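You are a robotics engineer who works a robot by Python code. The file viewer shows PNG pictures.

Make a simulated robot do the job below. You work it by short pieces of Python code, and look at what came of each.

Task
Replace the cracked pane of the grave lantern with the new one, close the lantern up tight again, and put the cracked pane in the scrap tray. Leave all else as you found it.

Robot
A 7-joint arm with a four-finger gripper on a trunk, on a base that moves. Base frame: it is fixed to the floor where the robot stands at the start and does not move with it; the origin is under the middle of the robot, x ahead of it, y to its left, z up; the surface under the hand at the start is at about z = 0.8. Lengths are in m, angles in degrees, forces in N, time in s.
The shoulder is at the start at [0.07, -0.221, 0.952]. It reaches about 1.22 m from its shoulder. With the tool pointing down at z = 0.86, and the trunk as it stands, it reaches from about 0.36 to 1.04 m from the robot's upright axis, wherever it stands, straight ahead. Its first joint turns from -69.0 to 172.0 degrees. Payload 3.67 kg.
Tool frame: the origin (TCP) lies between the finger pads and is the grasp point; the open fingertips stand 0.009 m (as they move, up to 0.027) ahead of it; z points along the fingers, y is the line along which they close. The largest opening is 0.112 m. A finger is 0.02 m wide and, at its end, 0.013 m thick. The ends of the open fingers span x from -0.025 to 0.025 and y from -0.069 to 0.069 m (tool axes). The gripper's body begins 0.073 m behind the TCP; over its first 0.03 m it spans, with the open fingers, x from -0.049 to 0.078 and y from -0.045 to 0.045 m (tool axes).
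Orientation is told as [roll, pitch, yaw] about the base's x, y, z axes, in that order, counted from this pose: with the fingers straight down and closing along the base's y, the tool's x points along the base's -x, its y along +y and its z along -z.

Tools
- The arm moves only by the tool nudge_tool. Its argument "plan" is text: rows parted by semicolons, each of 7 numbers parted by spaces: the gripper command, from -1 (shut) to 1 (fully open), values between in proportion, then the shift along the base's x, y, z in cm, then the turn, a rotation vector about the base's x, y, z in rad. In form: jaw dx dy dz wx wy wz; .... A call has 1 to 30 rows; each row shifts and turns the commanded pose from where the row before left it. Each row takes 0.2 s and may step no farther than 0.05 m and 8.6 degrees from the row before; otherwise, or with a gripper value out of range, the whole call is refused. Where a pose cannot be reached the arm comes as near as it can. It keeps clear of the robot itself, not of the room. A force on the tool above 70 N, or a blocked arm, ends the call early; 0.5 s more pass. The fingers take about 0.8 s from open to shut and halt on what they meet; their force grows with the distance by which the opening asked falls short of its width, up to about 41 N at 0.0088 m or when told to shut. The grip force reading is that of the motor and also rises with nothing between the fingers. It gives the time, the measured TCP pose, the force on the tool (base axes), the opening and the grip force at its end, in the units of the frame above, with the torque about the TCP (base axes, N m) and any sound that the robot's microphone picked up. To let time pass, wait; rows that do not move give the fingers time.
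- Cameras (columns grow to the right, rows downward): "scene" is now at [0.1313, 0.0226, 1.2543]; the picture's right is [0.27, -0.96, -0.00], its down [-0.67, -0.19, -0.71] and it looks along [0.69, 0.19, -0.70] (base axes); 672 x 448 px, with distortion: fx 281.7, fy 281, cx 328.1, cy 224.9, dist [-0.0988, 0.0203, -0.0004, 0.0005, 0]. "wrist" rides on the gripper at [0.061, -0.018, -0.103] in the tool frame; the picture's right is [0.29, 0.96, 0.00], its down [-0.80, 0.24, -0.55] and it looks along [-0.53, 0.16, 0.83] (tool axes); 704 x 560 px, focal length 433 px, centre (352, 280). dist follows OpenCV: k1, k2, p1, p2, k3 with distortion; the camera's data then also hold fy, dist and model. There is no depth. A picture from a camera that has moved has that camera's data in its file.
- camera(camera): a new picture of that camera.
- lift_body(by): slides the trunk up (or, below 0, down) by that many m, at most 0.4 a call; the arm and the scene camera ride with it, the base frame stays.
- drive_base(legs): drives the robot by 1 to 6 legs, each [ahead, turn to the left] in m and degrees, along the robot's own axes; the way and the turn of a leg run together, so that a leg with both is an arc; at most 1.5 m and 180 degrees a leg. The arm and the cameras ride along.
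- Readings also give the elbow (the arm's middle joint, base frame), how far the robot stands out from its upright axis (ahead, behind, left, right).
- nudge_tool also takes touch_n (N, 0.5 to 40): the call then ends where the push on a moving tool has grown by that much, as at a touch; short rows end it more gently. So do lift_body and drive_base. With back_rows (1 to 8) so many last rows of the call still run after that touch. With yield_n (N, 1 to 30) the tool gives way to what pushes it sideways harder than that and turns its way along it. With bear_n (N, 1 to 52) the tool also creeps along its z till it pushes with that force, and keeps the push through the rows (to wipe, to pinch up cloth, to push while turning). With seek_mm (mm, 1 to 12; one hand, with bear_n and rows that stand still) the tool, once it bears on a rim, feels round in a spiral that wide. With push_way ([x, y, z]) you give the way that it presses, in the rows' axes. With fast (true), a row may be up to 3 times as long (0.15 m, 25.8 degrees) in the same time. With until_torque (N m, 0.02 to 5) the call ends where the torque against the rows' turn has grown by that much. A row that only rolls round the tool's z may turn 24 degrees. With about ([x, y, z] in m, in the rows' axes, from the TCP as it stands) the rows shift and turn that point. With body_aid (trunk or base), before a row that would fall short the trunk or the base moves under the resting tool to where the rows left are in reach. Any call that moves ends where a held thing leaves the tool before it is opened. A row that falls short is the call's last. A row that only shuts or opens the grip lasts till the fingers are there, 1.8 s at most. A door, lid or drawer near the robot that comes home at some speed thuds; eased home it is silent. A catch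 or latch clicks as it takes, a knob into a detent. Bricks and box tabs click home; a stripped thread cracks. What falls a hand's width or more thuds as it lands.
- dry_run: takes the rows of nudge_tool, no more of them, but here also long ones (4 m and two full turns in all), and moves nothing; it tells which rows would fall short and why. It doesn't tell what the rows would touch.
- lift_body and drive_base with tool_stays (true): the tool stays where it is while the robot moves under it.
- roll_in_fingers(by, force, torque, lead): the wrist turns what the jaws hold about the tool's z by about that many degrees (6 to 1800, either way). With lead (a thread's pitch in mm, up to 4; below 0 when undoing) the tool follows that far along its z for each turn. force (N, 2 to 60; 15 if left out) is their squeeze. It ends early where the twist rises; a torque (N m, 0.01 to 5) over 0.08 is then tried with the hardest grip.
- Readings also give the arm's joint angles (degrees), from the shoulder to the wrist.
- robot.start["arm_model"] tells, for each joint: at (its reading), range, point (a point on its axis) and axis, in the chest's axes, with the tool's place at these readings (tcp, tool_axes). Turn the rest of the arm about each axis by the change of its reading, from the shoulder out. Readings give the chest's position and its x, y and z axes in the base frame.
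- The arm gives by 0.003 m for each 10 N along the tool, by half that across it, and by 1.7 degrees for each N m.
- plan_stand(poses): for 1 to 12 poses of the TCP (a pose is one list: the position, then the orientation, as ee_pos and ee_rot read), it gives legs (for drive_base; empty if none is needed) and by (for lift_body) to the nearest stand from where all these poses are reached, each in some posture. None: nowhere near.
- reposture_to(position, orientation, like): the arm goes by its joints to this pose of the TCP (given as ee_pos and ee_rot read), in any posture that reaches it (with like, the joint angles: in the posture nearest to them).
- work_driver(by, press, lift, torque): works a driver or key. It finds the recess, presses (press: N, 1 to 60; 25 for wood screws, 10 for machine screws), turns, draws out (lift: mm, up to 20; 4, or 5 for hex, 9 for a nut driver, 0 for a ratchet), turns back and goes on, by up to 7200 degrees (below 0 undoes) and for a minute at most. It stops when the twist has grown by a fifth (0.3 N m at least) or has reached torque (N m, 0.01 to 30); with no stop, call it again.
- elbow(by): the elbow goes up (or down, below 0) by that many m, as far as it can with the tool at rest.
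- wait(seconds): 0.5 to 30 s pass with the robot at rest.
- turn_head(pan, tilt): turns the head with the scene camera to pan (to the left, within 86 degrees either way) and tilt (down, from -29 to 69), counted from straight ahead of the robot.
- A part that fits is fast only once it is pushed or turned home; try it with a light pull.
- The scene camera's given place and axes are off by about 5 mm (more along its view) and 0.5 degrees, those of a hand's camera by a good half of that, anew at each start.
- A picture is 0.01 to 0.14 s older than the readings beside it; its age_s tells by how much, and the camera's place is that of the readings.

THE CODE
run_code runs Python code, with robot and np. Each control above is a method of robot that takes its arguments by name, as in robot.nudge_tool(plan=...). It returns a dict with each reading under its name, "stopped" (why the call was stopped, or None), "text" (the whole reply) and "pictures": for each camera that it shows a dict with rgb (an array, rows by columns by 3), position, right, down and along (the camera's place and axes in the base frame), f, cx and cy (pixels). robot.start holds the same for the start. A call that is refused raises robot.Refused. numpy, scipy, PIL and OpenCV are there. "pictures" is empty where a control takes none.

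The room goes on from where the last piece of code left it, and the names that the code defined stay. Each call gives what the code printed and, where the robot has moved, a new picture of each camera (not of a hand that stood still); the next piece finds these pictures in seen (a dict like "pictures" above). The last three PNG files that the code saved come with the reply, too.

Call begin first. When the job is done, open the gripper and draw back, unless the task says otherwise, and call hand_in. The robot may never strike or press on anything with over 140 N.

Request:
begin()

```text
The code runs in /workdir/runs/start0.
t: 0.0
ee_pos: [0.6979, -0.2306, 1.1031]
ee_rot: [-0.1, 0.0, 0.0]
ft_force: [0.7, -0.4, 0.0]
wrist_torque: [0.01, -0.01, -0.01]
opening: 0.1119
finger_force: 0.0
joint angles: [166.0, 2.7, 1.7, 95.1, -3.2, -70.9, 2.0]
elbow: [0.2323, -0.2445, 1.4485]
trunk travel left (down, up): [-0.4, 0.44]
robot x, y, heading: [0.0012, 0.0021, -0.1]
stands out: [0.746, 0.28, 0.3, 0.309]
chest position: [0.0003, -0.0015, 0.9519]
chest axes: [[1.0, 0.0, -0.0001], [0.0, 1.0, 0.0003], [0.0001, -0.0003, 1.0]]
head pan, tilt: [15.8, 44.4]
at 0 s; pictures: scene, wrist
```

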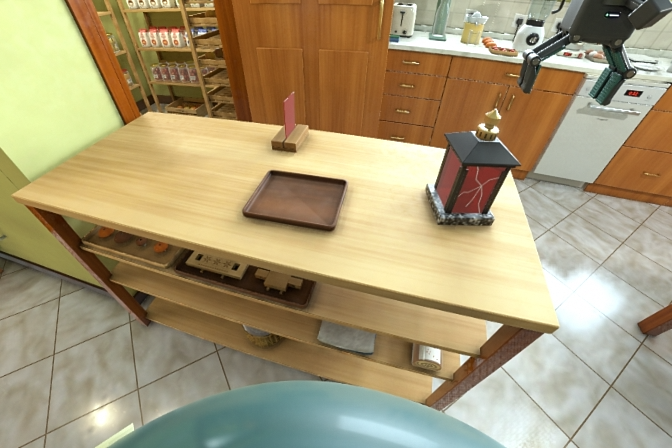

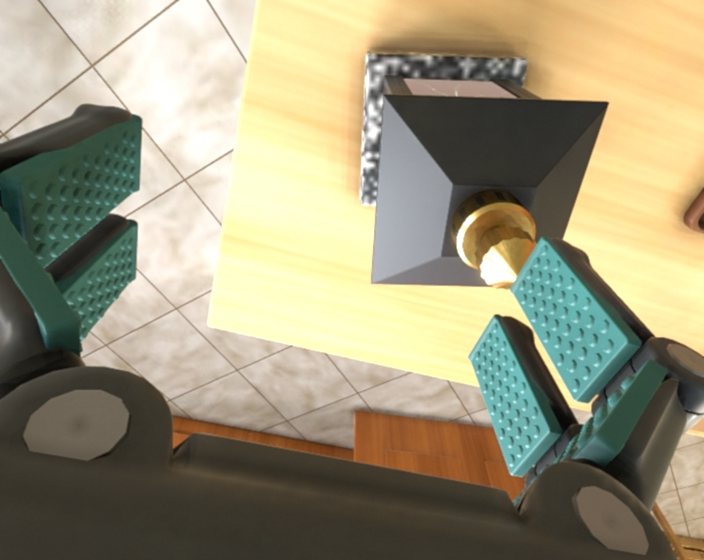

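```python
import numpy as np, cv2
from PIL import Image
S=robot.start
print(S.keys())
for k,p in S['pictures'].items():
    print(k,{a:(b if a!='rgb' else b.shape) for a,b in p.items()})
print(S['arm_model'])
def crop(p,box,scale,name):
    im=Image.fromarray(p['rgb']).crop(box)
    im=im.resize((im.width*scale,im.height*scale),Image.LANCZOS); im.save(name)
crop(S['pictures']['scene'],(400,90,550,240),6,'a.png')
crop(S['pictures']['scene'],(220,80,370,240),6,'b.png')
```

```text
dict_keys(['stopped', 'text', 't', 'ee_pos', 'ee_rot', 'ft_force', 'wrist_torque', 'opening', 'finger_force', 'joint angles', 'elbow', 'trunk travel left (down, up)', 'robot x, y, heading', 'stands out', 'chest position', 'chest axes', 'head pan, tilt', 'pictures', 'arm_model'])
scene {'position': array([0.1313, 0.0226, 1.2543]), 'right': array([ 2.722e-01, -9.622e-01, -3.000e-04]), 'down': array([-0.6735, -0.1903, -0.7143]), 'along': array([ 0.6872,  0.1947, -0.6999]), 'f': 281.7, 'cx': 328.1, 'cy': 224.9, 'fy': 281.0, 'dist': array([-0.0988,  0.0203, -0.0004,  0.0005,  0.    ]), 'model': 'radial', 'age_s': 0.095, 'rgb': (448, 672, 3)}
wrist {'position': array([ 0.636 , -0.2485,  1.2072]), 'right': array([-0.2872,  0.9579, -0.001 ]), 'down': array([0.798 , 0.2398, 0.553 ]), 'along': array([ 0.5299,  0.158 , -0.8332]), 'f': 433.0, 'cx': 352.0, 'cy': 280.0, 'age_s': 0.07, 'rgb': (560, 704, 3)}
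{'at': [165.97, 2.65, 1.67, 95.13, -3.15, -70.94, 2.01], 'range': [[-66.0, 170.0], [-23.0, 147.0], [-147.0, 147.0], [2.0, 144.0], [-164.0, 164.0], [-115.0, 115.0], [-172.0, 172.0]], 'point': [[0.0699, -0.1359, 0.0001], [0.0699, -0.2212, 0.0002], [0.1076, -0.2284, 0.1514], [0.2311, -0.2441, 0.4953], [0.3882, -0.2406, 0.4797], [0.6965, -0.2298, 0.3731], [0.6966, -0.2298, 0.3181]], 'axis': [[0.0, -1.0, 0.0003], [0.9702, -0.0001, -0.2422], [0.2419, -0.046, 0.9692], [-0.017, 0.9985, 0.0516], [0.9446, 0.033, -0.3264], [0.035, -0.9994, 0.0003], [0.0001, -0.0003, -1.0]], 'slides': [False, False, False, False, False, False, False], 'tcp': [0.6966, -0.2299, 0.1516], 'tool_axes': [[-1.0, 0.0, -0.0001], [0.0, 1.0, -0.0003], [0.0001, -0.0003, -1.0]]}
at 0 s; pictures: a.png, b.png
```

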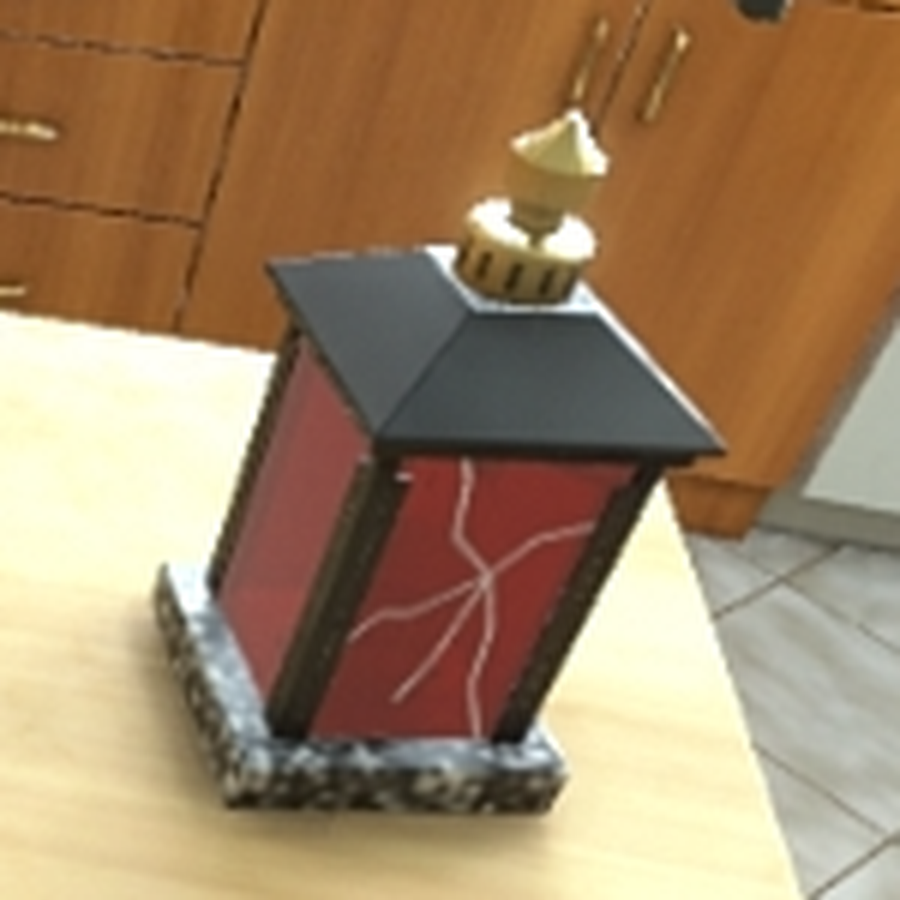

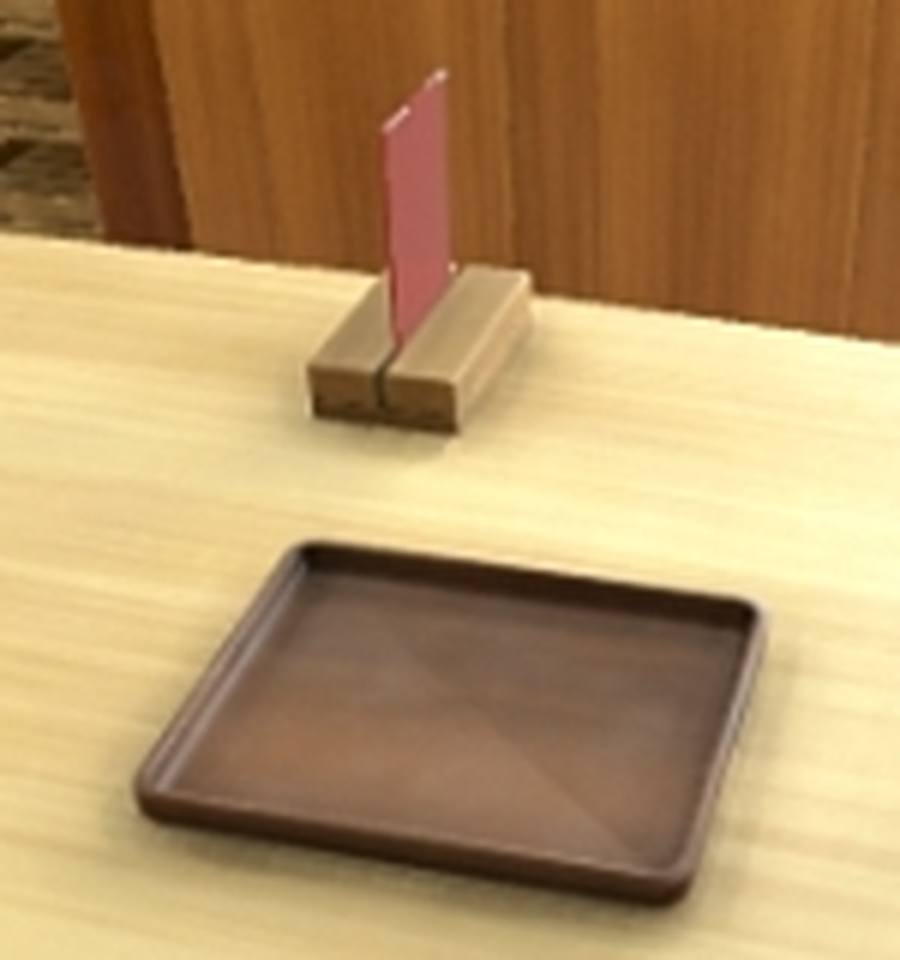

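```python
from scipy.spatial.transform import Rotation as Rot
def ray(p,u,v):
    if 'dist' in p and p.get('dist') is not None:
        K=np.array([[p['f'],0,p['cx']],[0,p.get('fy',p['f']),p['cy']],[0,0,1]])
        x,y=cv2.undistortPointsIter(np.array([[[u,v]]],float),K,np.array(p['dist'],float),None,None,(3,100,1e-9))[0,0]
    else:
        x=(u-p['cx'])/p['f']; y=(v-p['cy'])/p['f']
    d=np.array(p['right'])*x+np.array(p['down'])*y+np.array(p['along'])
    return np.array(p['position']),d/np.linalg.norm(d)
def onz(p,u,v,z):
    o,d=ray(p,u,v); return o+d*(z-o[2])/d[2]
def tri(*obs):
    A=np.zeros((3,3));b=np.zeros(3);R=[]
    for p,u,v in obs:
        o,d=ray(p,u,v);M=np.eye(3)-np.outer(d,d);A+=M;b+=M@o;R.append((o,M))
    X=np.linalg.solve(A,b)
    return X,[round(float(np.linalg.norm(M@(X-o))),4) for o,M in R]
def proj(p,X):
    X=np.atleast_2d(X)-np.array(p['position'])
    c=np.stack([X@p['right'],X@p['down'],X@p['along']],1)
    K=np.array([[p['f'],0,p['cx']],[0,p.get('fy',p['f']),p['cy']],[0,0,1]])
    d=np.array(p['dist'],float) if 'dist' in p else np.zeros(5)
    return cv2.projectPoints(c,np.zeros(3),np.zeros(3),K,d)[0][:,0]
np.set_printoptions(precision=4,suppress=True)
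s0=S['pictures']['scene'];w0=S['pictures']['wrist']
def cs(x,y,box=(400,90),sc=6): return (box[0]+x/sc-0.5,box[1]+y/sc-0.5)
print('roof near-left',tri((s0,*cs(375,437)),(w0,607,102)))
print('roof near-right',tri((s0,*cs(724,450)),(w0,384,95)))
print('base near-left top',tri((s0,*cs(228,775)),(w0,527,59)))
print('base near-right top',tri((s0,*cs(568,775)),(w0,366,53)))
print('tip',tri((s0,*cs(576,112)),(w0,507,272)))
print('table corner', onz(w0,208,326,0.8), onz(s0,559,325,0.8),onz(s0,12,196,0.8),onz(s0,148,112,0.8))
for q in [(140,800),(690,895),(765,605),(300,545),(312,415),(460,430),(535,310)]:
    print(q,onz(s0,*cs(*q,box=(220,80)),0.8))
```

```text
roof near-left (array([ 0.6454, -0.1033,  0.9679]), [0.0044, 0.0044])
roof near-right (array([ 0.6747, -0.2178,  0.9698]), [0.003, 0.003])
base near-left top (array([ 0.6409, -0.0962,  0.8197]), [0.0058, 0.0058])
base near-right top (array([ 0.6726, -0.2234,  0.8262]), [0.0041, 0.0041])
tip (array([ 0.7177, -0.1484,  1.051 ]), [0.0078, 0.0078])
table corner [ 1.0096 -0.3196  0.8   ] [ 0.4428 -0.3173  0.8   ] [0.4416 1.0717 0.8   ] [1.0363 1.0857 0.8   ]
(140, 800) [0.5614 0.3602 0.8   ]
(690, 895) [0.5695 0.1316 0.8   ]
(765, 605) [0.7609 0.1468 0.8   ]
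(300, 545) [0.7494 0.3745 0.8   ]
(312, 415) [0.8676 0.4215 0.8   ]
(460, 430) [0.873  0.3383 0.8   ]
(535, 310) [1.0176 0.3454 0.8   ]
at 0 s; pictures: none, as the robot has not moved
```

```python
R0=np.diag([-1.,1,-1])
def rpy2R(r): return Rot.from_euler('xyz',r,degrees=True).as_matrix()@R0
def R2rpy(R): return Rot.from_matrix(R@R0).as_euler('xyz',degrees=True)
last=S; JAW=1.0
def brief(r):
    print('pos',np.array(r['ee_pos']),'rot',r['ee_rot'],'F',r['ft_force'],'T',r['wrist_torque'],'open',r['opening'],'ff',r['finger_force'],'stop',r['stopped'])
def nud(plan,show=True,**k):
    global last
    if not isinstance(plan,str): plan='; '.join(' '.join('%.5f'%x for x in row) for row in plan)
    r=robot.nudge_tool(plan=plan,**k); last=r
    if show: brief(r)
    for l in r['text'].split('\n'):
        if 'sound' in l.lower() or 'heard' in l.lower() or 'short' in l.lower(): print('  >>',l)
    return r
def rows_to(pos,rpy=None,jaw=None,step=0.03,astep=6,frm=None):
    frm=frm or last
    p0=np.array(frm['ee_pos']);Ra=rpy2R(frm['ee_rot'])
    Rb=Ra if rpy is None else rpy2R(rpy)
    d=np.array(pos)-p0; w=Rot.from_matrix(Rb@Ra.T).as_rotvec()
    n=int(max(1,np.ceil(np.linalg.norm(d)/step),np.ceil(np.degrees(np.linalg.norm(w))/astep)))
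    j=JAW if jaw is None else jaw
    return [[j,*(d*100/n),*(w/n)] for i in range(n)]
def goto(pos,rpy=None,jaw=None,step=0.03,astep=6,show=True,**k):
    global JAW
    if jaw is not None: JAW=jaw
    rows=rows_to(pos,rpy,JAW,step,astep)
    while rows:
        r=nud(rows[:30],show=show,**k); rows=rows[30:]
        if r['stopped']: break
    return r
def dry(pos,rpy=None):
    rows=rows_to(pos,rpy,step=0.05,astep=8)
    r=robot.dry_run(plan='; '.join(' '.join('%.5f'%x for x in row) for row in rows[:30]));print(r['text'])
def cam(name='wrist'):
    return robot.camera(camera=name)['pictures'][name]
def save(p,name): Image.fromarray(p['rgb']).save(name)
V={}
r=goto([0.70,-0.23,1.16],[0,0,0])
r=goto([0.66,-0.16,1.16],[0,0,14])
print(r['text'])
V['a']=cam()
```

```text
pos [ 0.6987 -0.2317  1.1597] rot [-0.1, 0.0, 0.0] F [0.0, 0.3, 0.8] T [-0.03, 0.0, -0.03] open 0.1119 ff 0.0 stop None
pos [ 0.6601 -0.1599  1.1623] rot [0.2, 0.1, 13.9] F [-0.2, 0.1, -0.9] T [0.04, -0.01, 0.02] open 0.1119 ff 0.1 stop None
t: 2.1
ee_pos: [0.6601, -0.1599, 1.1623]
ee_rot: [0.2, 0.1, 13.9]
ft_force: [-0.2, 0.1, -0.9]
wrist_torque: [0.04, -0.01, 0.02]
opening: 0.1119
finger_force: 0.1
joint angles: [169.6, 6.6, 13.8, 94.5, -8.9, -77.0, 0.6]
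elbow: [0.1989, -0.2697, 1.4569]
joints allow a turn about the tool's z of: [170.0, -210.0]
trunk travel left (down, up): [-0.4, 0.44]
robot x, y, heading: [0.0012, 0.0021, -0.1]
stands out: [0.713, 0.28, 0.3, 0.346]
chest position: [0.0004, -0.0016, 0.9518]
chest axes: [[1.0, 0.0, -0.0002], [0.0, 1.0, 0.0005], [0.0002, -0.0005, 1.0]]
head pan, tilt: [15.8, 44.4]
at 2 s; pictures: scene, wrist
```

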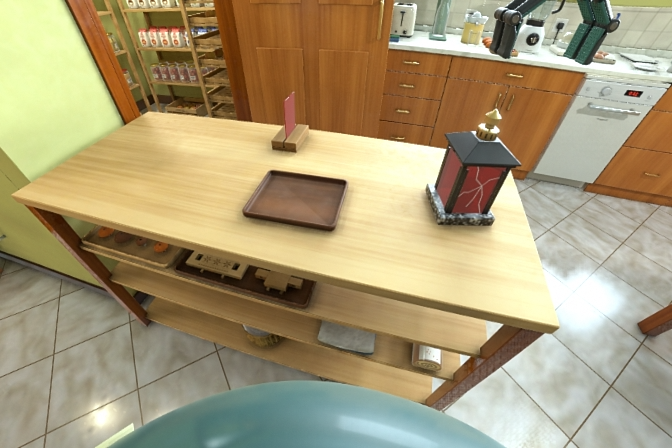

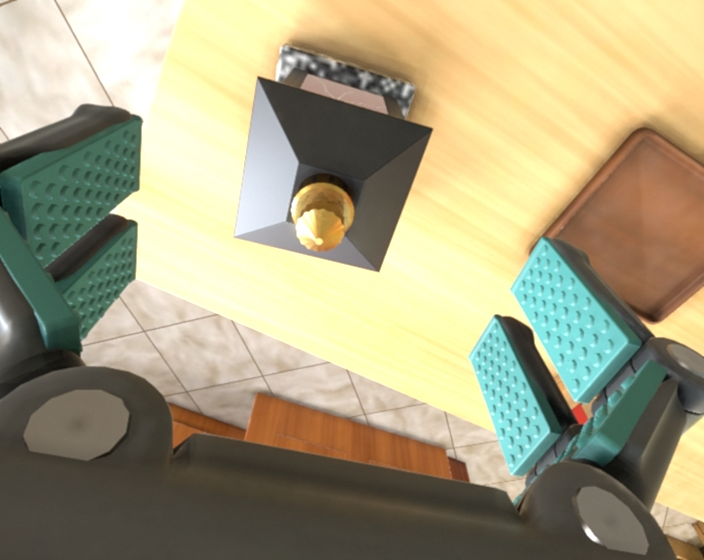

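```python
dry([0.55,-0.19,1.10],[0,-25,14])
r=goto([0.55,-0.19,1.12],[0,-25,14])
V['b']=cam(); save(V['b'],'b.png')
dry([0.56,-0.19,0.98],[0,-45,14])
r=goto([0.56,-0.19,0.98],[0,-45,14])
V['c']=cam()
print(r['text'])
```

```text
every row is in reach
pos [ 0.551  -0.1894  1.1174] rot [0.0, -25.7, 14.0] F [0.4, 0.4, 1.5] T [-0.05, 0.04, 0.0] open 0.1119 ff 0.0 stop None
every row is in reach
pos [ 0.5592 -0.1876  0.9825] rot [0.1, -44.3, 14.0] F [0.0, -0.1, -0.4] T [-0.06, -0.04, 0.0] open 0.1119 ff 0.0 stop None
t: 5.2
ee_pos: [0.5592, -0.1876, 0.9825]
ee_rot: [0.1, -44.3, 14.0]
ft_force: [0.0, -0.1, -0.4]
wrist_torque: [-0.06, -0.04, 0.0]
opening: 0.1119
finger_force: 0.0
joint angles: [150.3, 62.1, 55.3, 143.1, -99.4, -62.3, 69.5]
elbow: [0.2231, -0.6659, 1.177]
joints allow a turn about the tool's z of: [100.0, -240.0]
trunk travel left (down, up): [-0.4, 0.44]
robot x, y, heading: [0.0012, 0.0021, -0.1]
stands out: [0.599, 0.28, 0.3, 0.754]
chest position: [-0.0001, 0.0003, 0.9533]
chest axes: [[1.0, 0.0, 0.0001], [0.0, 1.0, 0.0003], [-0.0001, -0.0003, 1.0]]
head pan, tilt: [15.8, 44.4]
at 5 s; pictures: scene, wrist, b.png
```

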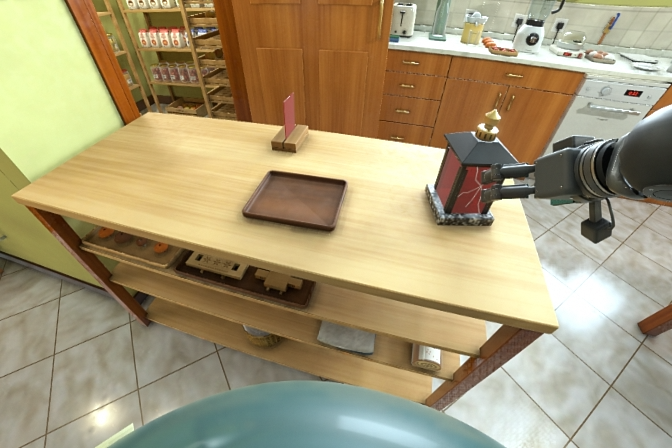

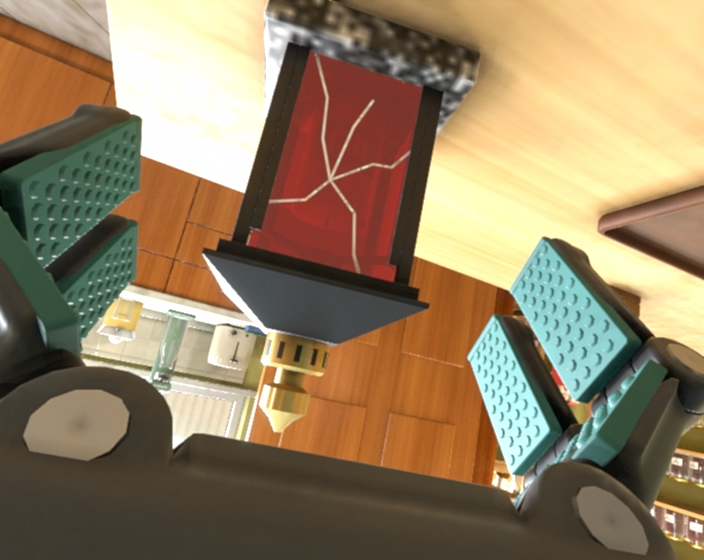

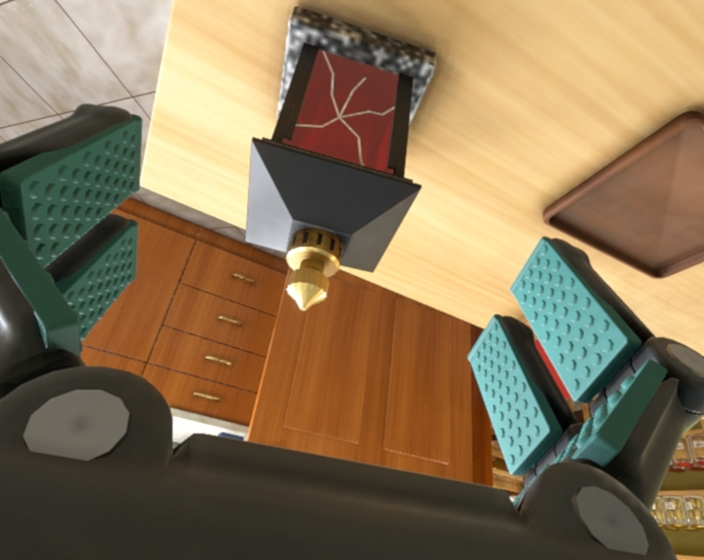

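```python
from PIL import ImageDraw
def zoom(p,box,sc,name,pts=None,grid=20,gamma=1.0):
    a=p['rgb']
    if gamma!=1: a=(255*(a/255.)**gamma).astype(np.uint8)
    im=Image.fromarray(a).crop(box)
    im=im.resize((im.width*sc,im.height*sc),Image.BICUBIC)
    d=ImageDraw.Draw(im)
    for u in range((box[0]//grid+1)*grid,box[2],grid):
        x=(u+0.5-box[0])*sc; d.line([(x,0),(x,8)],fill=(0,255,255)); d.text((x+2,8),str(u),fill=(0,160,255))
    for v in range((box[1]//grid+1)*grid,box[3],grid):
        y=(v+0.5-box[1])*sc; d.line([(0,y),(8,y)],fill=(0,255,255)); d.text((10,y-4),str(v),fill=(0,160,255))
    if pts is not None:
        for u,v in proj(p,np.array(pts)):
            x=(u+0.5-box[0])*sc;y=(v+0.5-box[1])*sc
            d.line([(x-5,y),(x+5,y)],fill=(0,255,0));d.line([(x,y-5),(x,y+5)],fill=(0,255,0))
    im.save(name)
def uz(x,y,box,sc): return (box[0]+x/sc-0.5,box[1]+y/sc-0.5)
zoom(V['c'],(190,200,450,450),4,'a.png',gamma=0.7)
zoom(V['c'],(230,0,490,250),4,'b.png',gamma=0.6)
zoom(V['a'],(210,30,460,290),4,'c.png',gamma=0.8)
```

```text
at 5 s; pictures: a.png, b.png, c.png
```

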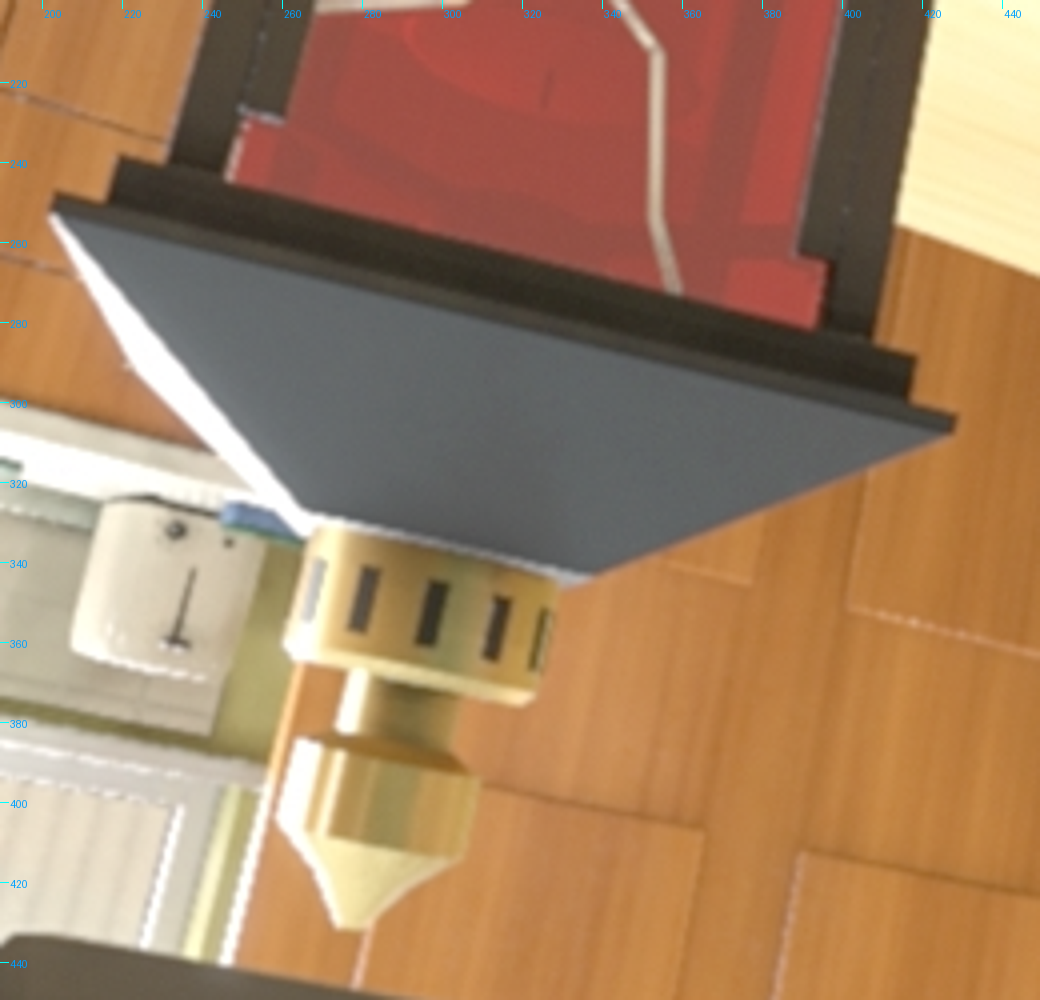

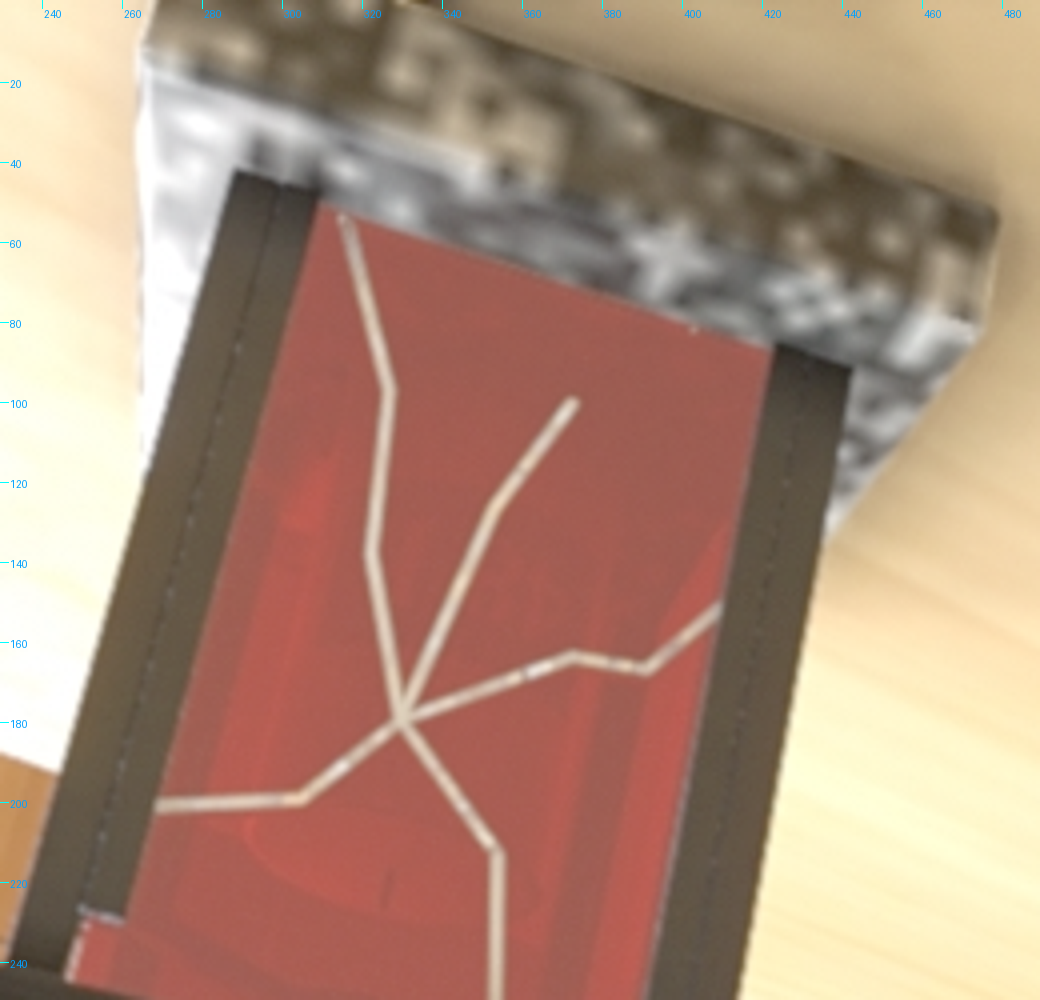

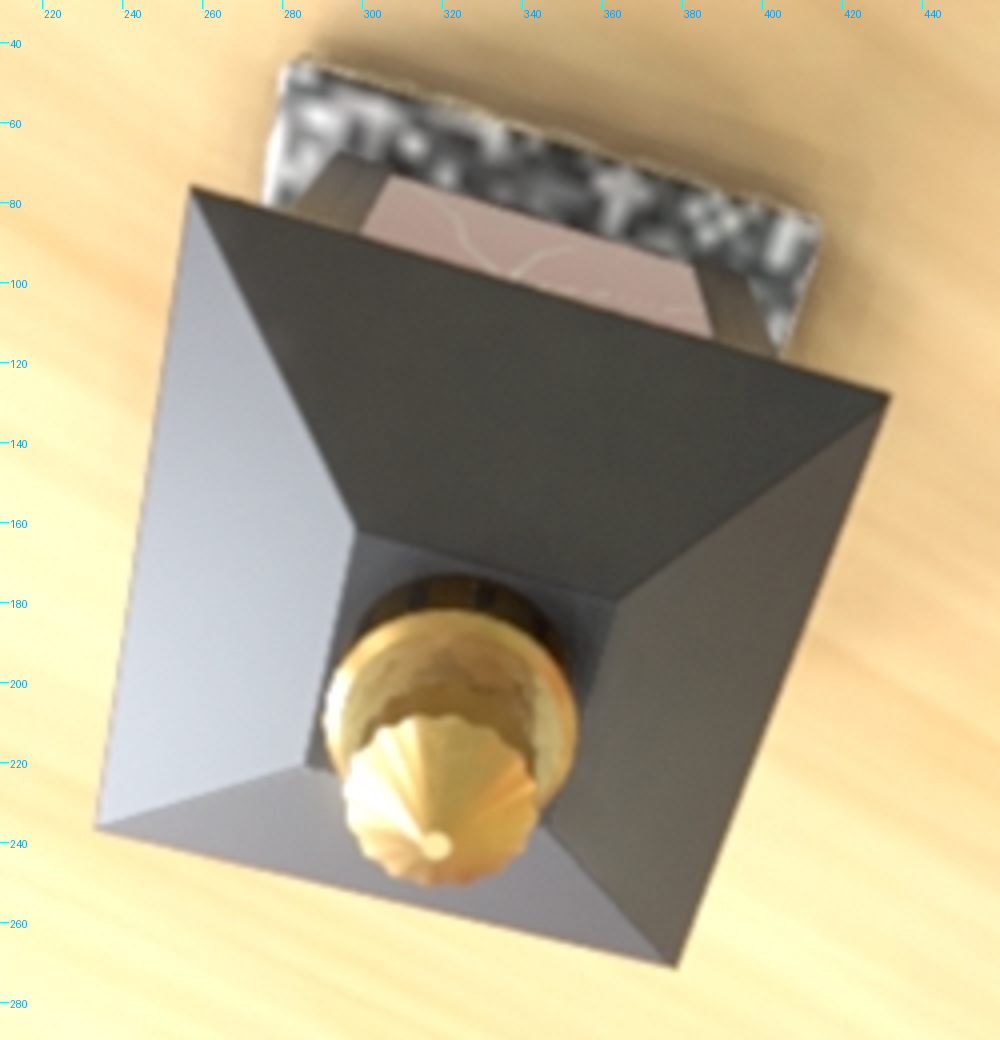

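```python
A=lambda x,y:(V['a'],*uz(x,y,(210,30),4))
C=lambda x,y:(V['c'],*uz(x,y,(190,200),4))
C2=lambda x,y:(V['c'],*uz(x,y,(230,0),4))
print('NR',tri(A(190,186),C(50,212),(V['b'],252,139),(w0,384,95)))
print('NL',tri(A(891,396),C(953,432),(V['b'],421,185),(w0,607,102)))
print('FL',tri(A(677,968),(V['b'],373,271)))
print('FR',tri(A(95,828),(V['b'],246,241),(w0,372,283)))
print('tip',tri(A(436,846),C(352,927),(V['b'],305,308)))
print('topNR',tri(A(355,530),C(308,514)))
print('topNL',tri(A(618,600),C(595,576)))
print('postR bottom',tri(A(335,152),C2(234,170)))
print('postL bottom',tri(A(750,280),C2(853,368)))
print('paneR bottom',tri(A(390,176),C2(320,200)))
print('paneL bottom',tri(A(695,265),C2(773,347)))
zoom(V['b'],(230,0,450,320),3,'a.png',gamma=0.7)
```

```text
NR (array([ 0.6734, -0.2187,  0.9675]), [0.0004, 0.0006, 0.0015, 0.0015])
NL (array([ 0.6427, -0.1045,  0.9669]), [0.0008, 0.0018, 0.0016, 0.0025])
FL (array([ 0.7585, -0.0722,  0.9652]), [0.0009, 0.0009])
FR (array([ 0.7875, -0.1878,  0.9674]), [0.0004, 0.0019, 0.0017])
tip (array([ 0.714 , -0.1458,  1.051 ]), [0.0012, 0.001, 0.002])
topNR (array([ 0.7   , -0.1724,  0.9945]), [0.0006, 0.0006])
topNL (array([ 0.6887, -0.1307,  0.9943]), [0.0003, 0.0003])
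postR bottom (array([ 0.6821, -0.2057,  0.8281]), [0.0003, 0.0003])
postL bottom (array([ 0.6568, -0.109 ,  0.8278]), [0.0001, 0.0001])
paneR bottom (array([ 0.6803, -0.1926,  0.8272]), [0.0003, 0.0003])
paneL bottom (array([ 0.6605, -0.122 ,  0.8284]), [0.0001, 0.0001])
at 5 s; pictures: a.png
```

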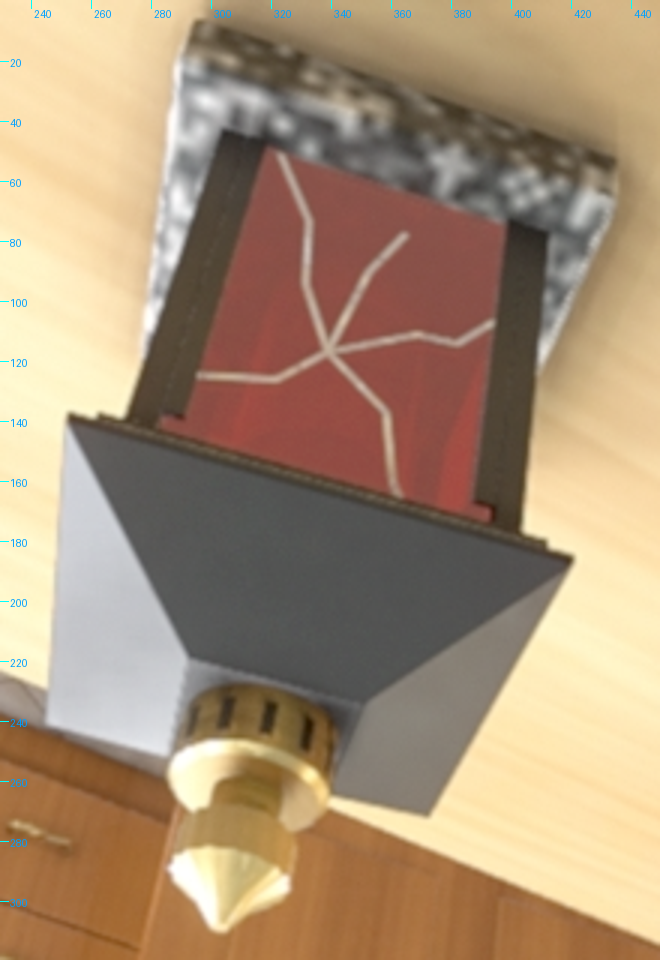

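```python
r=goto([0.55,-0.19,1.12],[0,-20,14])
r=goto([0.66,-0.17,1.14],[0,0,14])
r=robot.lift_body(by=0.15,tool_stays=True); last=r; print(r['text'])
r=goto([0.71,-0.19,1.14],[0,0,75],astep=8)
V['d']=cam(); save(V['d'],'a.png'); print(r['joint angles'])
r=goto([0.76,-0.17,1.14],[0,0,140],astep=8)
V['e']=cam(); save(V['e'],'b.png'); print(r['joint angles'])
r=goto([0.70,-0.09,1.14],[0,0,-15],astep=8)
r=goto([0.70,-0.09,1.14],[0,0,-75],astep=8)
V['f']=cam(); print(r['text'])
```

```text
pos [ 0.5506 -0.1893  1.1191] rot [-0.1, -20.1, 14.3] F [-0.1, 0.1, 0.4] T [0.0, 0.01, -0.02] open 0.1119 ff 0.1 stop None
pos [ 0.6601 -0.1732  1.1404] rot [-0.1, 0.1, 14.1] F [-0.4, 0.0, -0.8] T [-0.03, -0.01, -0.01] open 0.1119 ff 0.0 stop None
t: 10.9
ee_pos: [0.661, -0.1731, 1.1398]
ee_rot: [-0.1, 0.0, 14.0]
ft_force: [-0.4, 0.7, -0.6]
wrist_torque: [-0.04, -0.01, 0.01]
opening: 0.1119
finger_force: 0.0
joint angles: [138.9, 41.4, 57.0, 108.2, -56.1, -83.2, 40.2]
elbow: [0.3541, -0.5439, 1.3993]
trunk travel left (down, up): [-0.55, 0.29]
robot x, y, heading: [0.0012, 0.0021, -0.1]
stands out: [0.719, 0.28, 0.3, 0.638]
chest position: [0.001, 0.0008, 1.101]
chest axes: [[1.0, 0.0, -0.0001], [0.0, 1.0, 0.0004], [0.0001, -0.0004, 1.0]]
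head pan, tilt: [15.8, 44.4]
pos [ 0.7094 -0.1914  1.1386] rot [-0.2, 0.2, 74.9] F [-0.3, 0.3, -0.5] T [0.02, 0.02, 0.04] open 0.1119 ff 0.1 stop None
[130.5, 42.5, 65.0, 101.4, -61.2, -89.0, -22.8]
pos [ 0.7589 -0.1677  1.1408] rot [0.3, -0.3, 139.8] F [0.8, -0.4, 0.0] T [-0.02, -0.01, -0.04] open 0.1119 ff 0.2 stop None
[121.7, 39.0, 74.2, 93.3, -65.3, -94.0, -88.2]
pos [ 0.7009 -0.089   1.141 ] rot [0.0, -0.1, -15.2] F [0.3, -0.2, -0.4] T [0.0, -0.03, 0.03] open 0.1119 ff 0.0 stop None
pos [ 0.7009 -0.0893  1.1409] rot [-0.1, 0.3, -74.6] F [1.5, -0.3, 0.6] T [-0.02, 0.0, 0.01] open 0.1119 ff 0.1 stop None
t: 21.9
ee_pos: [0.7009, -0.0893, 1.1409]
ee_rot: [-0.1, 0.3, -74.6]
ft_force: [1.5, -0.3, 0.6]
wrist_torque: [-0.02, 0.0, 0.01]
opening: 0.1119
finger_force: 0.1
joint angles: [147.1, 22.8, 41.0, 100.6, -39.5, -70.4, 119.5]
elbow: [0.3583, -0.4012, 1.4963]
joints allow a turn about the tool's z of: [100.0, -310.0]
trunk travel left (down, up): [-0.55, 0.29]
robot x, y, heading: [0.0012, 0.0021, -0.1]
stands out: [0.783, 0.28, 0.3, 0.494]
chest position: [-0.0002, 0.0002, 1.102]
chest axes: [[1.0, 0.0, -0.0001], [0.0, 1.0, 0.0001], [0.0001, -0.0001, 1.0]]
head pan, tilt: [15.8, 44.4]
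at 22 s; pictures: scene, wrist, a.png, b.png
```

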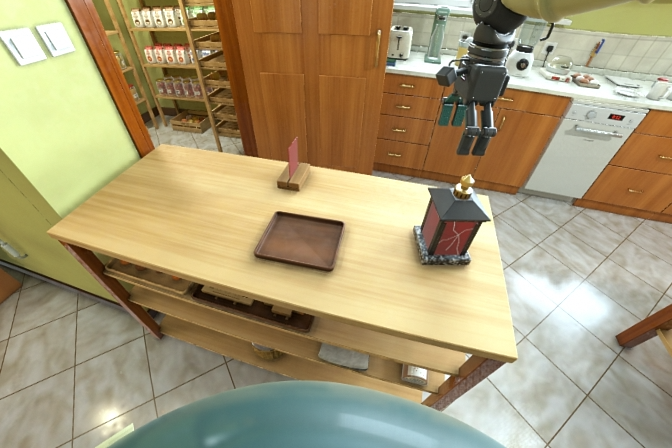

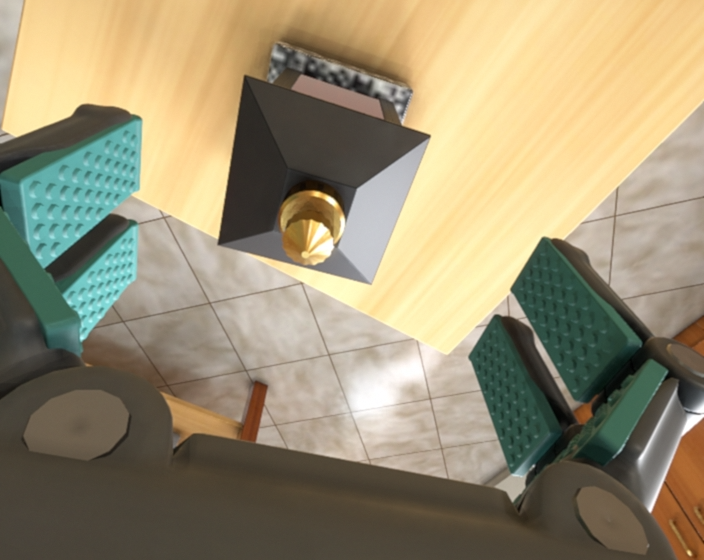

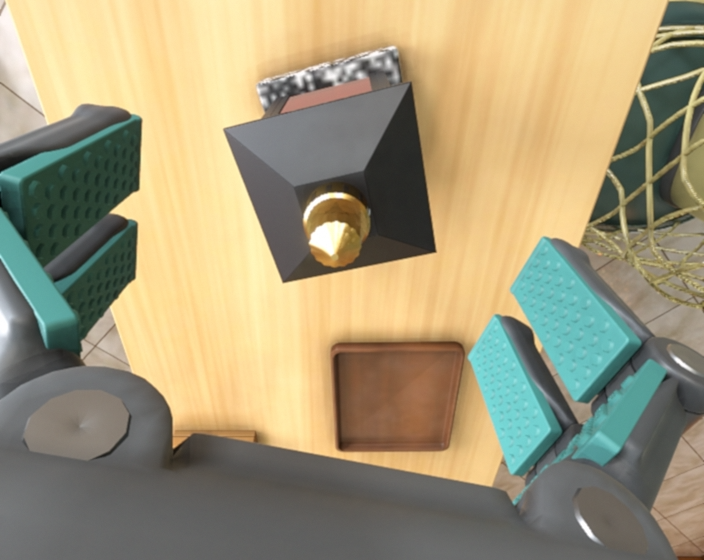

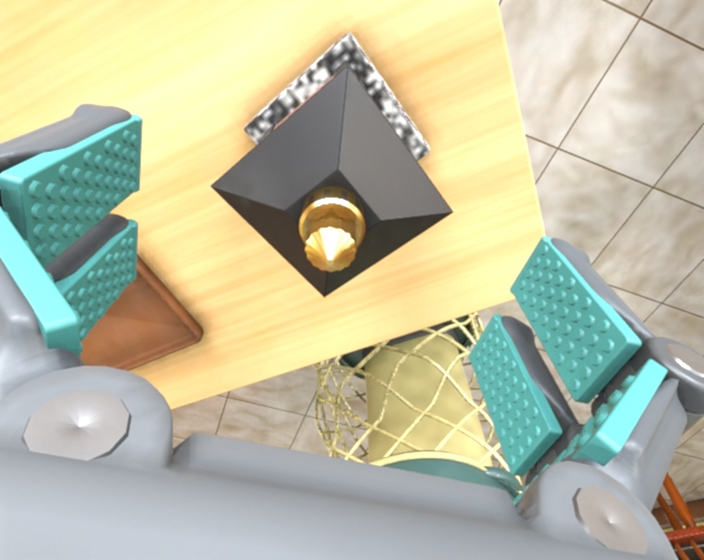

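```python
V['0']=w0
obs={'a':{'NR':uz(190,186,(210,30),4),'NL':uz(891,396,(210,30),4),'FL':uz(677,968,(210,30),4),'FR':uz(95,828,(210,30),4)},
'b':{'NR':uz(67,420,(230,0),3),'NL':uz(573,562,(230,0),3),'FL':uz(428,815,(230,0),3),'FR':uz(46,723,(230,0),3)},
'c':{'NR':uz(50,212,(190,200),4),'NL':uz(953,432,(190,200),4)},
'0':{'NR':(384,95),'NL':(607,102),'FR':(372,283)},
'd':{'FR':(225,129),'NR':(411,82),'NL':(436,252),'FL':(283,282)},
'e':{'FR':(348,68),'NR':(452,212),'NL':(325,296),'FL':(212,187)},
'f':{'NL':(245,76),'FL':(430,135),'FR':(372,284),'NR':(219,245)}}
def sheet(items,name,h=10,sc=10,cols=4):
    W=(2*h+1)*sc
    n=len(items);im=Image.new('RGB',(cols*(W+4),((n+cols-1)//cols)*(W+4)))
    for i,(p,(u,v),lab) in enumerate(items):
        M=np.array([[1/sc,0,u-(W-1)/2/sc],[0,1/sc,v-(W-1)/2/sc]])
        t=cv2.warpAffine(p['rgb'],M,(W,W),flags=cv2.INTER_CUBIC|cv2.WARP_INVERSE_MAP)
        t=Image.fromarray(t);d=ImageDraw.Draw(t);c=W//2
        for s in (-1,1):
            d.line([(c+s*4,c),(c+s*14,c)],fill=(255,0,0));d.line([(c,c+s*4),(c,c+s*14)],fill=(255,0,0))
        d.text((2,2),lab,fill=(0,100,255))
        im.paste(t,((i%cols)*(W+4),(i//cols)*(W+4)))
    im.save(name)
sheet([(V[k],obs[k][n],k+n) for k in obs for n in obs[k]],'a.png',cols=5)
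sheet([(V['d'],(335,255),'d'),(V['e'],(331,255),'e'),(V['f'],(306,256),'f'),(V['0'],(507,275),'0')],'b.png',h=20,sc=6)
```

```text
at 22 s; pictures: a.png, b.png
```

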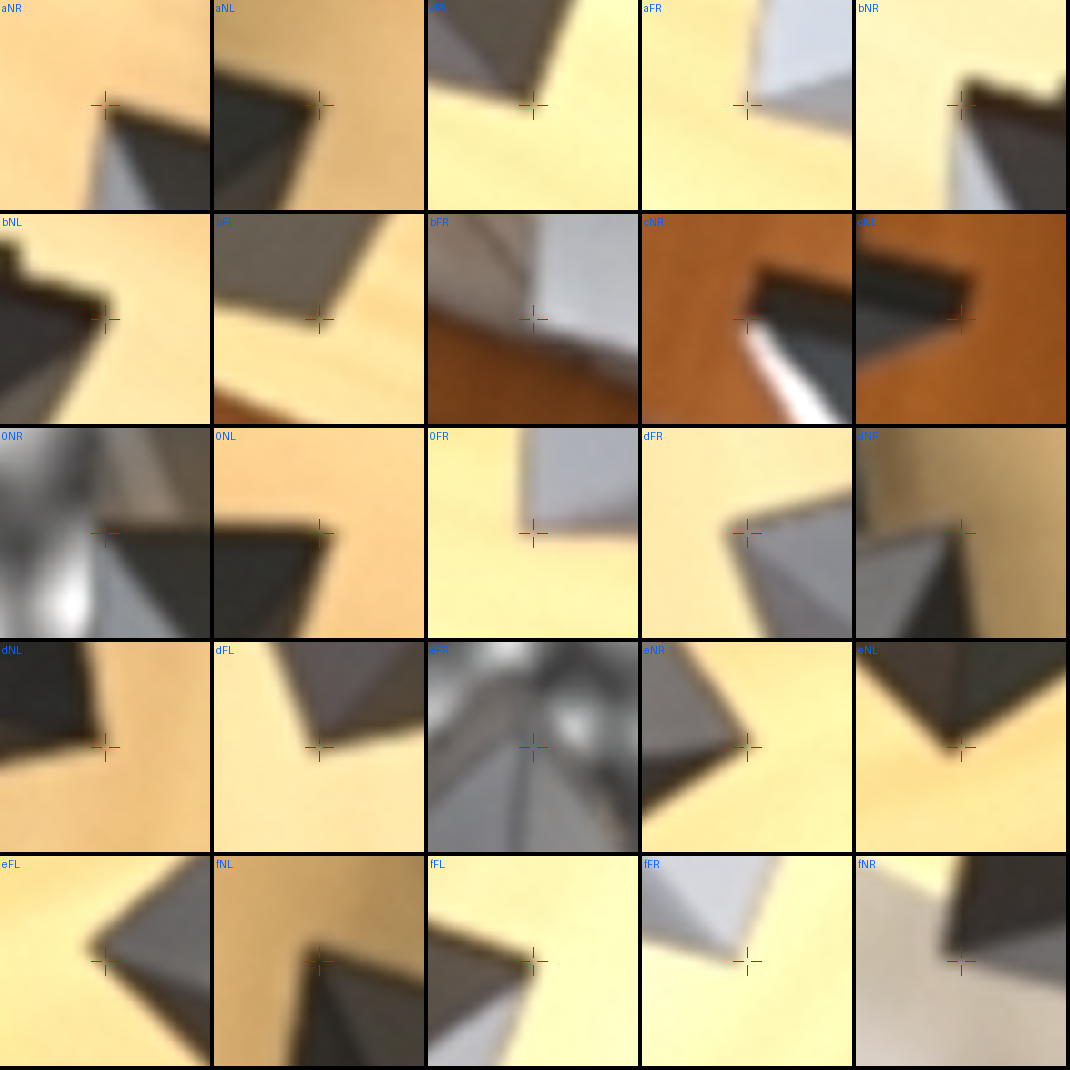

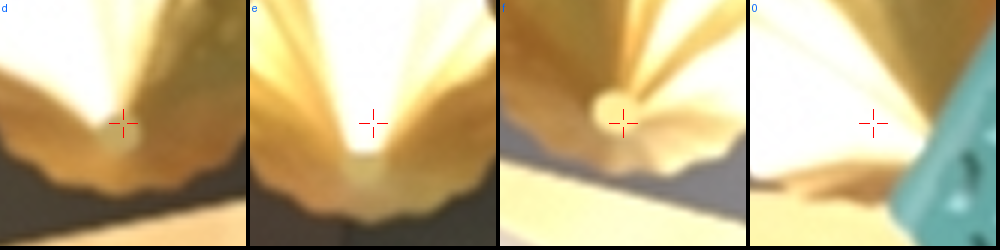

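```python
from scipy.optimize import least_squares
def adj(k,n,du,dv): obs[k][n]=(obs[k][n][0]+du,obs[k][n][1]+dv)
adj('0','NR',-0.7,-0.3);adj('0','NL',1.5,0);adj('0','FR',-1.3,0);adj('d','FR',-2.2,-0.8);adj('d','NR',-0.3,-0.5);adj('d','NL',0,-0.3)
adj('e','FR',-0.5,-1.0);adj('e','NR',0.6,0);adj('e','NL',-0.8,1);adj('e','FL',-2,-1.4);adj('f','NL',-1.2,-1.5);adj('f','FL',0.5,0);adj('f','FR',-0.8,0.6);adj('f','NR',-2.2,-0.4)
adj('b','FL',0.2,0.7);adj('c','NL',0.4,0)
obs['a']['tip']=uz(436,846,(210,30),4);obs['c']['tip']=uz(352,927,(190,200),4);obs['b']['tip']=uz(222,928,(230,0),3)
obs['d']['tip']=(334.2,256.5);obs['e']['tip']=(329.7,263.4);obs['f']['tip']=(304.5,254)
def corr(p,c):
    q=dict(p);Rc=np.stack([p['right'],p['down'],p['along']],1)
    U,_,Vt=np.linalg.svd(Rc);Rc=U@Vt
    q['position']=np.array(p['position'])+Rc@c[:3]
    Rn=Rc@Rot.from_rotvec(c[3:6]).as_matrix()
    q['right'],q['down'],q['along']=Rn.T
    return q
names=['NR','NL','FL','FR','tip']
X0=np.array([[0.6734,-0.2187,0.9675],[0.6427,-0.1045,0.967],[0.7585,-0.0722,0.967],[0.7875,-0.1878,0.967],[0.714,-0.1458,1.051]])
def res(x):
    c=x[:6];X=x[6:].reshape(-1,3);o=[]
    for k in obs:
        q=corr(V[k],c)
        for n,uv in obs[k].items(): o+=list(proj(q,X[names.index(n)])[0]-uv)
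    return np.r_[o,c[:3]/0.003*0.7,c[3:]/0.005*0.7]
f=least_squares(res,np.r_[np.zeros(6),X0.ravel()],x_scale=0.001)
CW=f.x[:6];X=f.x[6:].reshape(-1,3);print(CW,np.degrees(CW[3:]));print(X);print(np.round(f.fun,1),np.std(f.fun))
print(X[:4].mean(0),[np.linalg.norm(X[i]-X[(i+1)%4]) for i in range(4)],[np.degrees(np.arctan2(*(X[(i+1)%4]-X[i])[[1,0]]))%90 for i in range(4)])
J=f.jac;print(np.sqrt(np.diag(np.linalg.inv(J.T@J)))*np.std(f.fun))
```

```text
[ 0.0062 -0.0016 -0.0043  0.0017  0.0013 -0.0027] [ 0.0976  0.0729 -0.1574]
[[ 0.6683 -0.215   0.9654]
 [ 0.6371 -0.0991  0.9652]
 [ 0.7534 -0.0672  0.964 ]
 [ 0.7842 -0.1836  0.9648]
 [ 0.7103 -0.1413  1.0491]]
[ 0.7  0.8  0.9  0.5  0.9  0.4  1.1  0.6  1.4  0.6 -1.7 -0.  -0.6  0.6
 -0.1 -0.1 -0.5 -0.2 -1.8  0.4  1.  -0.3 -0.3 -0.9  0.9 -1.   0.7 -0.3
  0.6 -0.1  0.8 -0.1 -2.1  0.5 -1.7 -0.6 -1.4 -0.1 -2.2  0.3 -1.9  0.5
  1.8 -0.1  1.8  1.2  1.3  0.4  1.7  0.2  1.6  0.5 -0.5 -0.2 -0.2 -0.7
 -1.1 -1.3 -0.4 -0.7 -1.1 -0.5  1.4 -0.4 -1.   0.2  0.2 -0.4] 0.9633763387720036
[ 0.7107 -0.1412  0.9648] [np.float64(0.12004679239613066), np.float64(0.12057612955972456), np.float64(0.12036972514529971), np.float64(0.12015312911195962)] [np.float64(15.06414190485809), np.float64(15.31847278178559), np.float64(14.865136222475684), np.float64(15.166842963383345)]
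[0.0008 0.0009 0.0014 0.0027 0.0028 0.0022 0.0003 0.0003 0.0008 0.0004
 0.0004 0.0008 0.0004 0.0005 0.0012 0.0004 0.0004 0.0012 0.0003 0.0003
 0.001 ]
at 22 s; pictures: none, as the robot has not moved
```

```python
def tool2base(r,P): return np.array(r['ee_pos'])+np.atleast_2d(P)@rpy2R(r['ee_rot']).T
P=[[x,y,0.009] for y in(-0.056,0.056) for x in(0.025,0.005,-0.005,-0.025)]
print(proj(V['f'],tool2base(last,P)));print(proj(corr(V['f'],CW),tool2base(last,P)))
W={k:corr(V[k],CW) for k in V}
LC=np.array([0.7105,-0.1413]); YAW=15.1
def onaxis(p,u,v,c=LC):
    o,d=ray(p,u,v); t=((c-o[:2])@d[:2])/(d[:2]@d[:2]); X=o+t*d
    return X[2],np.linalg.norm(X[:2]-c)
for lab,q in dict(fl_topR=(277,815),fl_topL=(466,855),fl_botR=(296,737),fl_botL=(480,778),neck_botR=(350,668),neck_botL=(462,700),chim_topR=(286,648),chim_topL=(532,700),chim_botR=(312,530),chim_botL=(560,582),tip=(352,927)).items():
    print(lab,onaxis(W['c'],*uz(*q,(190,200),4)))
A=lambda x,y:(W['a'],*uz(x,y,(210,30),4))
C=lambda x,y:(W['c'],*uz(x,y,(190,200),4))
C2=lambda x,y:(W['c'],*uz(x,y,(230,0),4))
print('topNR',tri(A(355,530),C(308,514)))
print('postR bottom',tri(A(335,152),C2(234,170)))
print('postL bottom',tri(A(750,280),C2(853,368)))
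print('paneR bottom',tri(A(390,176),C2(320,200)))
print('paneL bottom',tri(A(695,265),C2(773,347)))
zoom(W['f'],(0,80,240,360),4,'a.png',pts=tool2base(last,P))
zoom(W['f'],(440,220,680,480),4,'b.png',pts=tool2base(last,P))
```

```text
[[165.1299  98.1224]
 [160.7387 173.4709]
 [158.8287 206.2428]
 [155.4663 263.9385]
 [565.0496 217.9681]
 [529.7791 273.9054]
 [514.1461 298.6986]
 [486.1802 343.0513]]
[[148.158  111.6453]
 [145.1449 183.1227]
 [143.8273 214.3814]
 [141.4968 269.6664]
 [536.6267 226.74  ]
 [504.494  280.2525]
 [490.1912 304.0716]
 [464.5117 346.8372]]
fl_topR (np.float64(1.0359569459363034), np.float64(0.015316461839808776))
fl_topL (np.float64(1.03619891107924), np.float64(0.014256400278375218))
fl_botR (np.float64(1.024133337403779), np.float64(0.015342165026407728))
fl_botL (np.float64(1.0245610126143325), np.float64(0.013805195593699643))
neck_botR (np.float64(1.0123055172907987), np.float64(0.009774153464919189))
neck_botL (np.float64(1.0135532965383989), np.float64(0.008404718767050533))
chim_topR (np.float64(1.0113482664169535), np.float64(0.020108381948905796))
chim_topL (np.float64(1.0113363409918488), np.float64(0.01915179529624178))
chim_botR (np.float64(0.9927627663913626), np.float64(0.020637935561371914))
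chim_botL (np.float64(0.9924335373520318), np.float64(0.019540559050901657))
tip (np.float64(1.0498093705283404), np.float64(0.0003157863984245002))
topNR (array([ 0.6949, -0.1685,  0.9922]), [0.0008, 0.0008])
postR bottom (array([ 0.6762, -0.2026,  0.8253]), [0.0004, 0.0004])
postL bottom (array([ 0.6504, -0.1052,  0.8247]), [0.0004, 0.0004])
paneR bottom (array([ 0.6743, -0.1894,  0.8244]), [0.0004, 0.0004])
paneL bottom (array([ 0.6541, -0.1183,  0.8254]), [0.0001, 0.0001])
at 22 s; pictures: a.png, b.png
```

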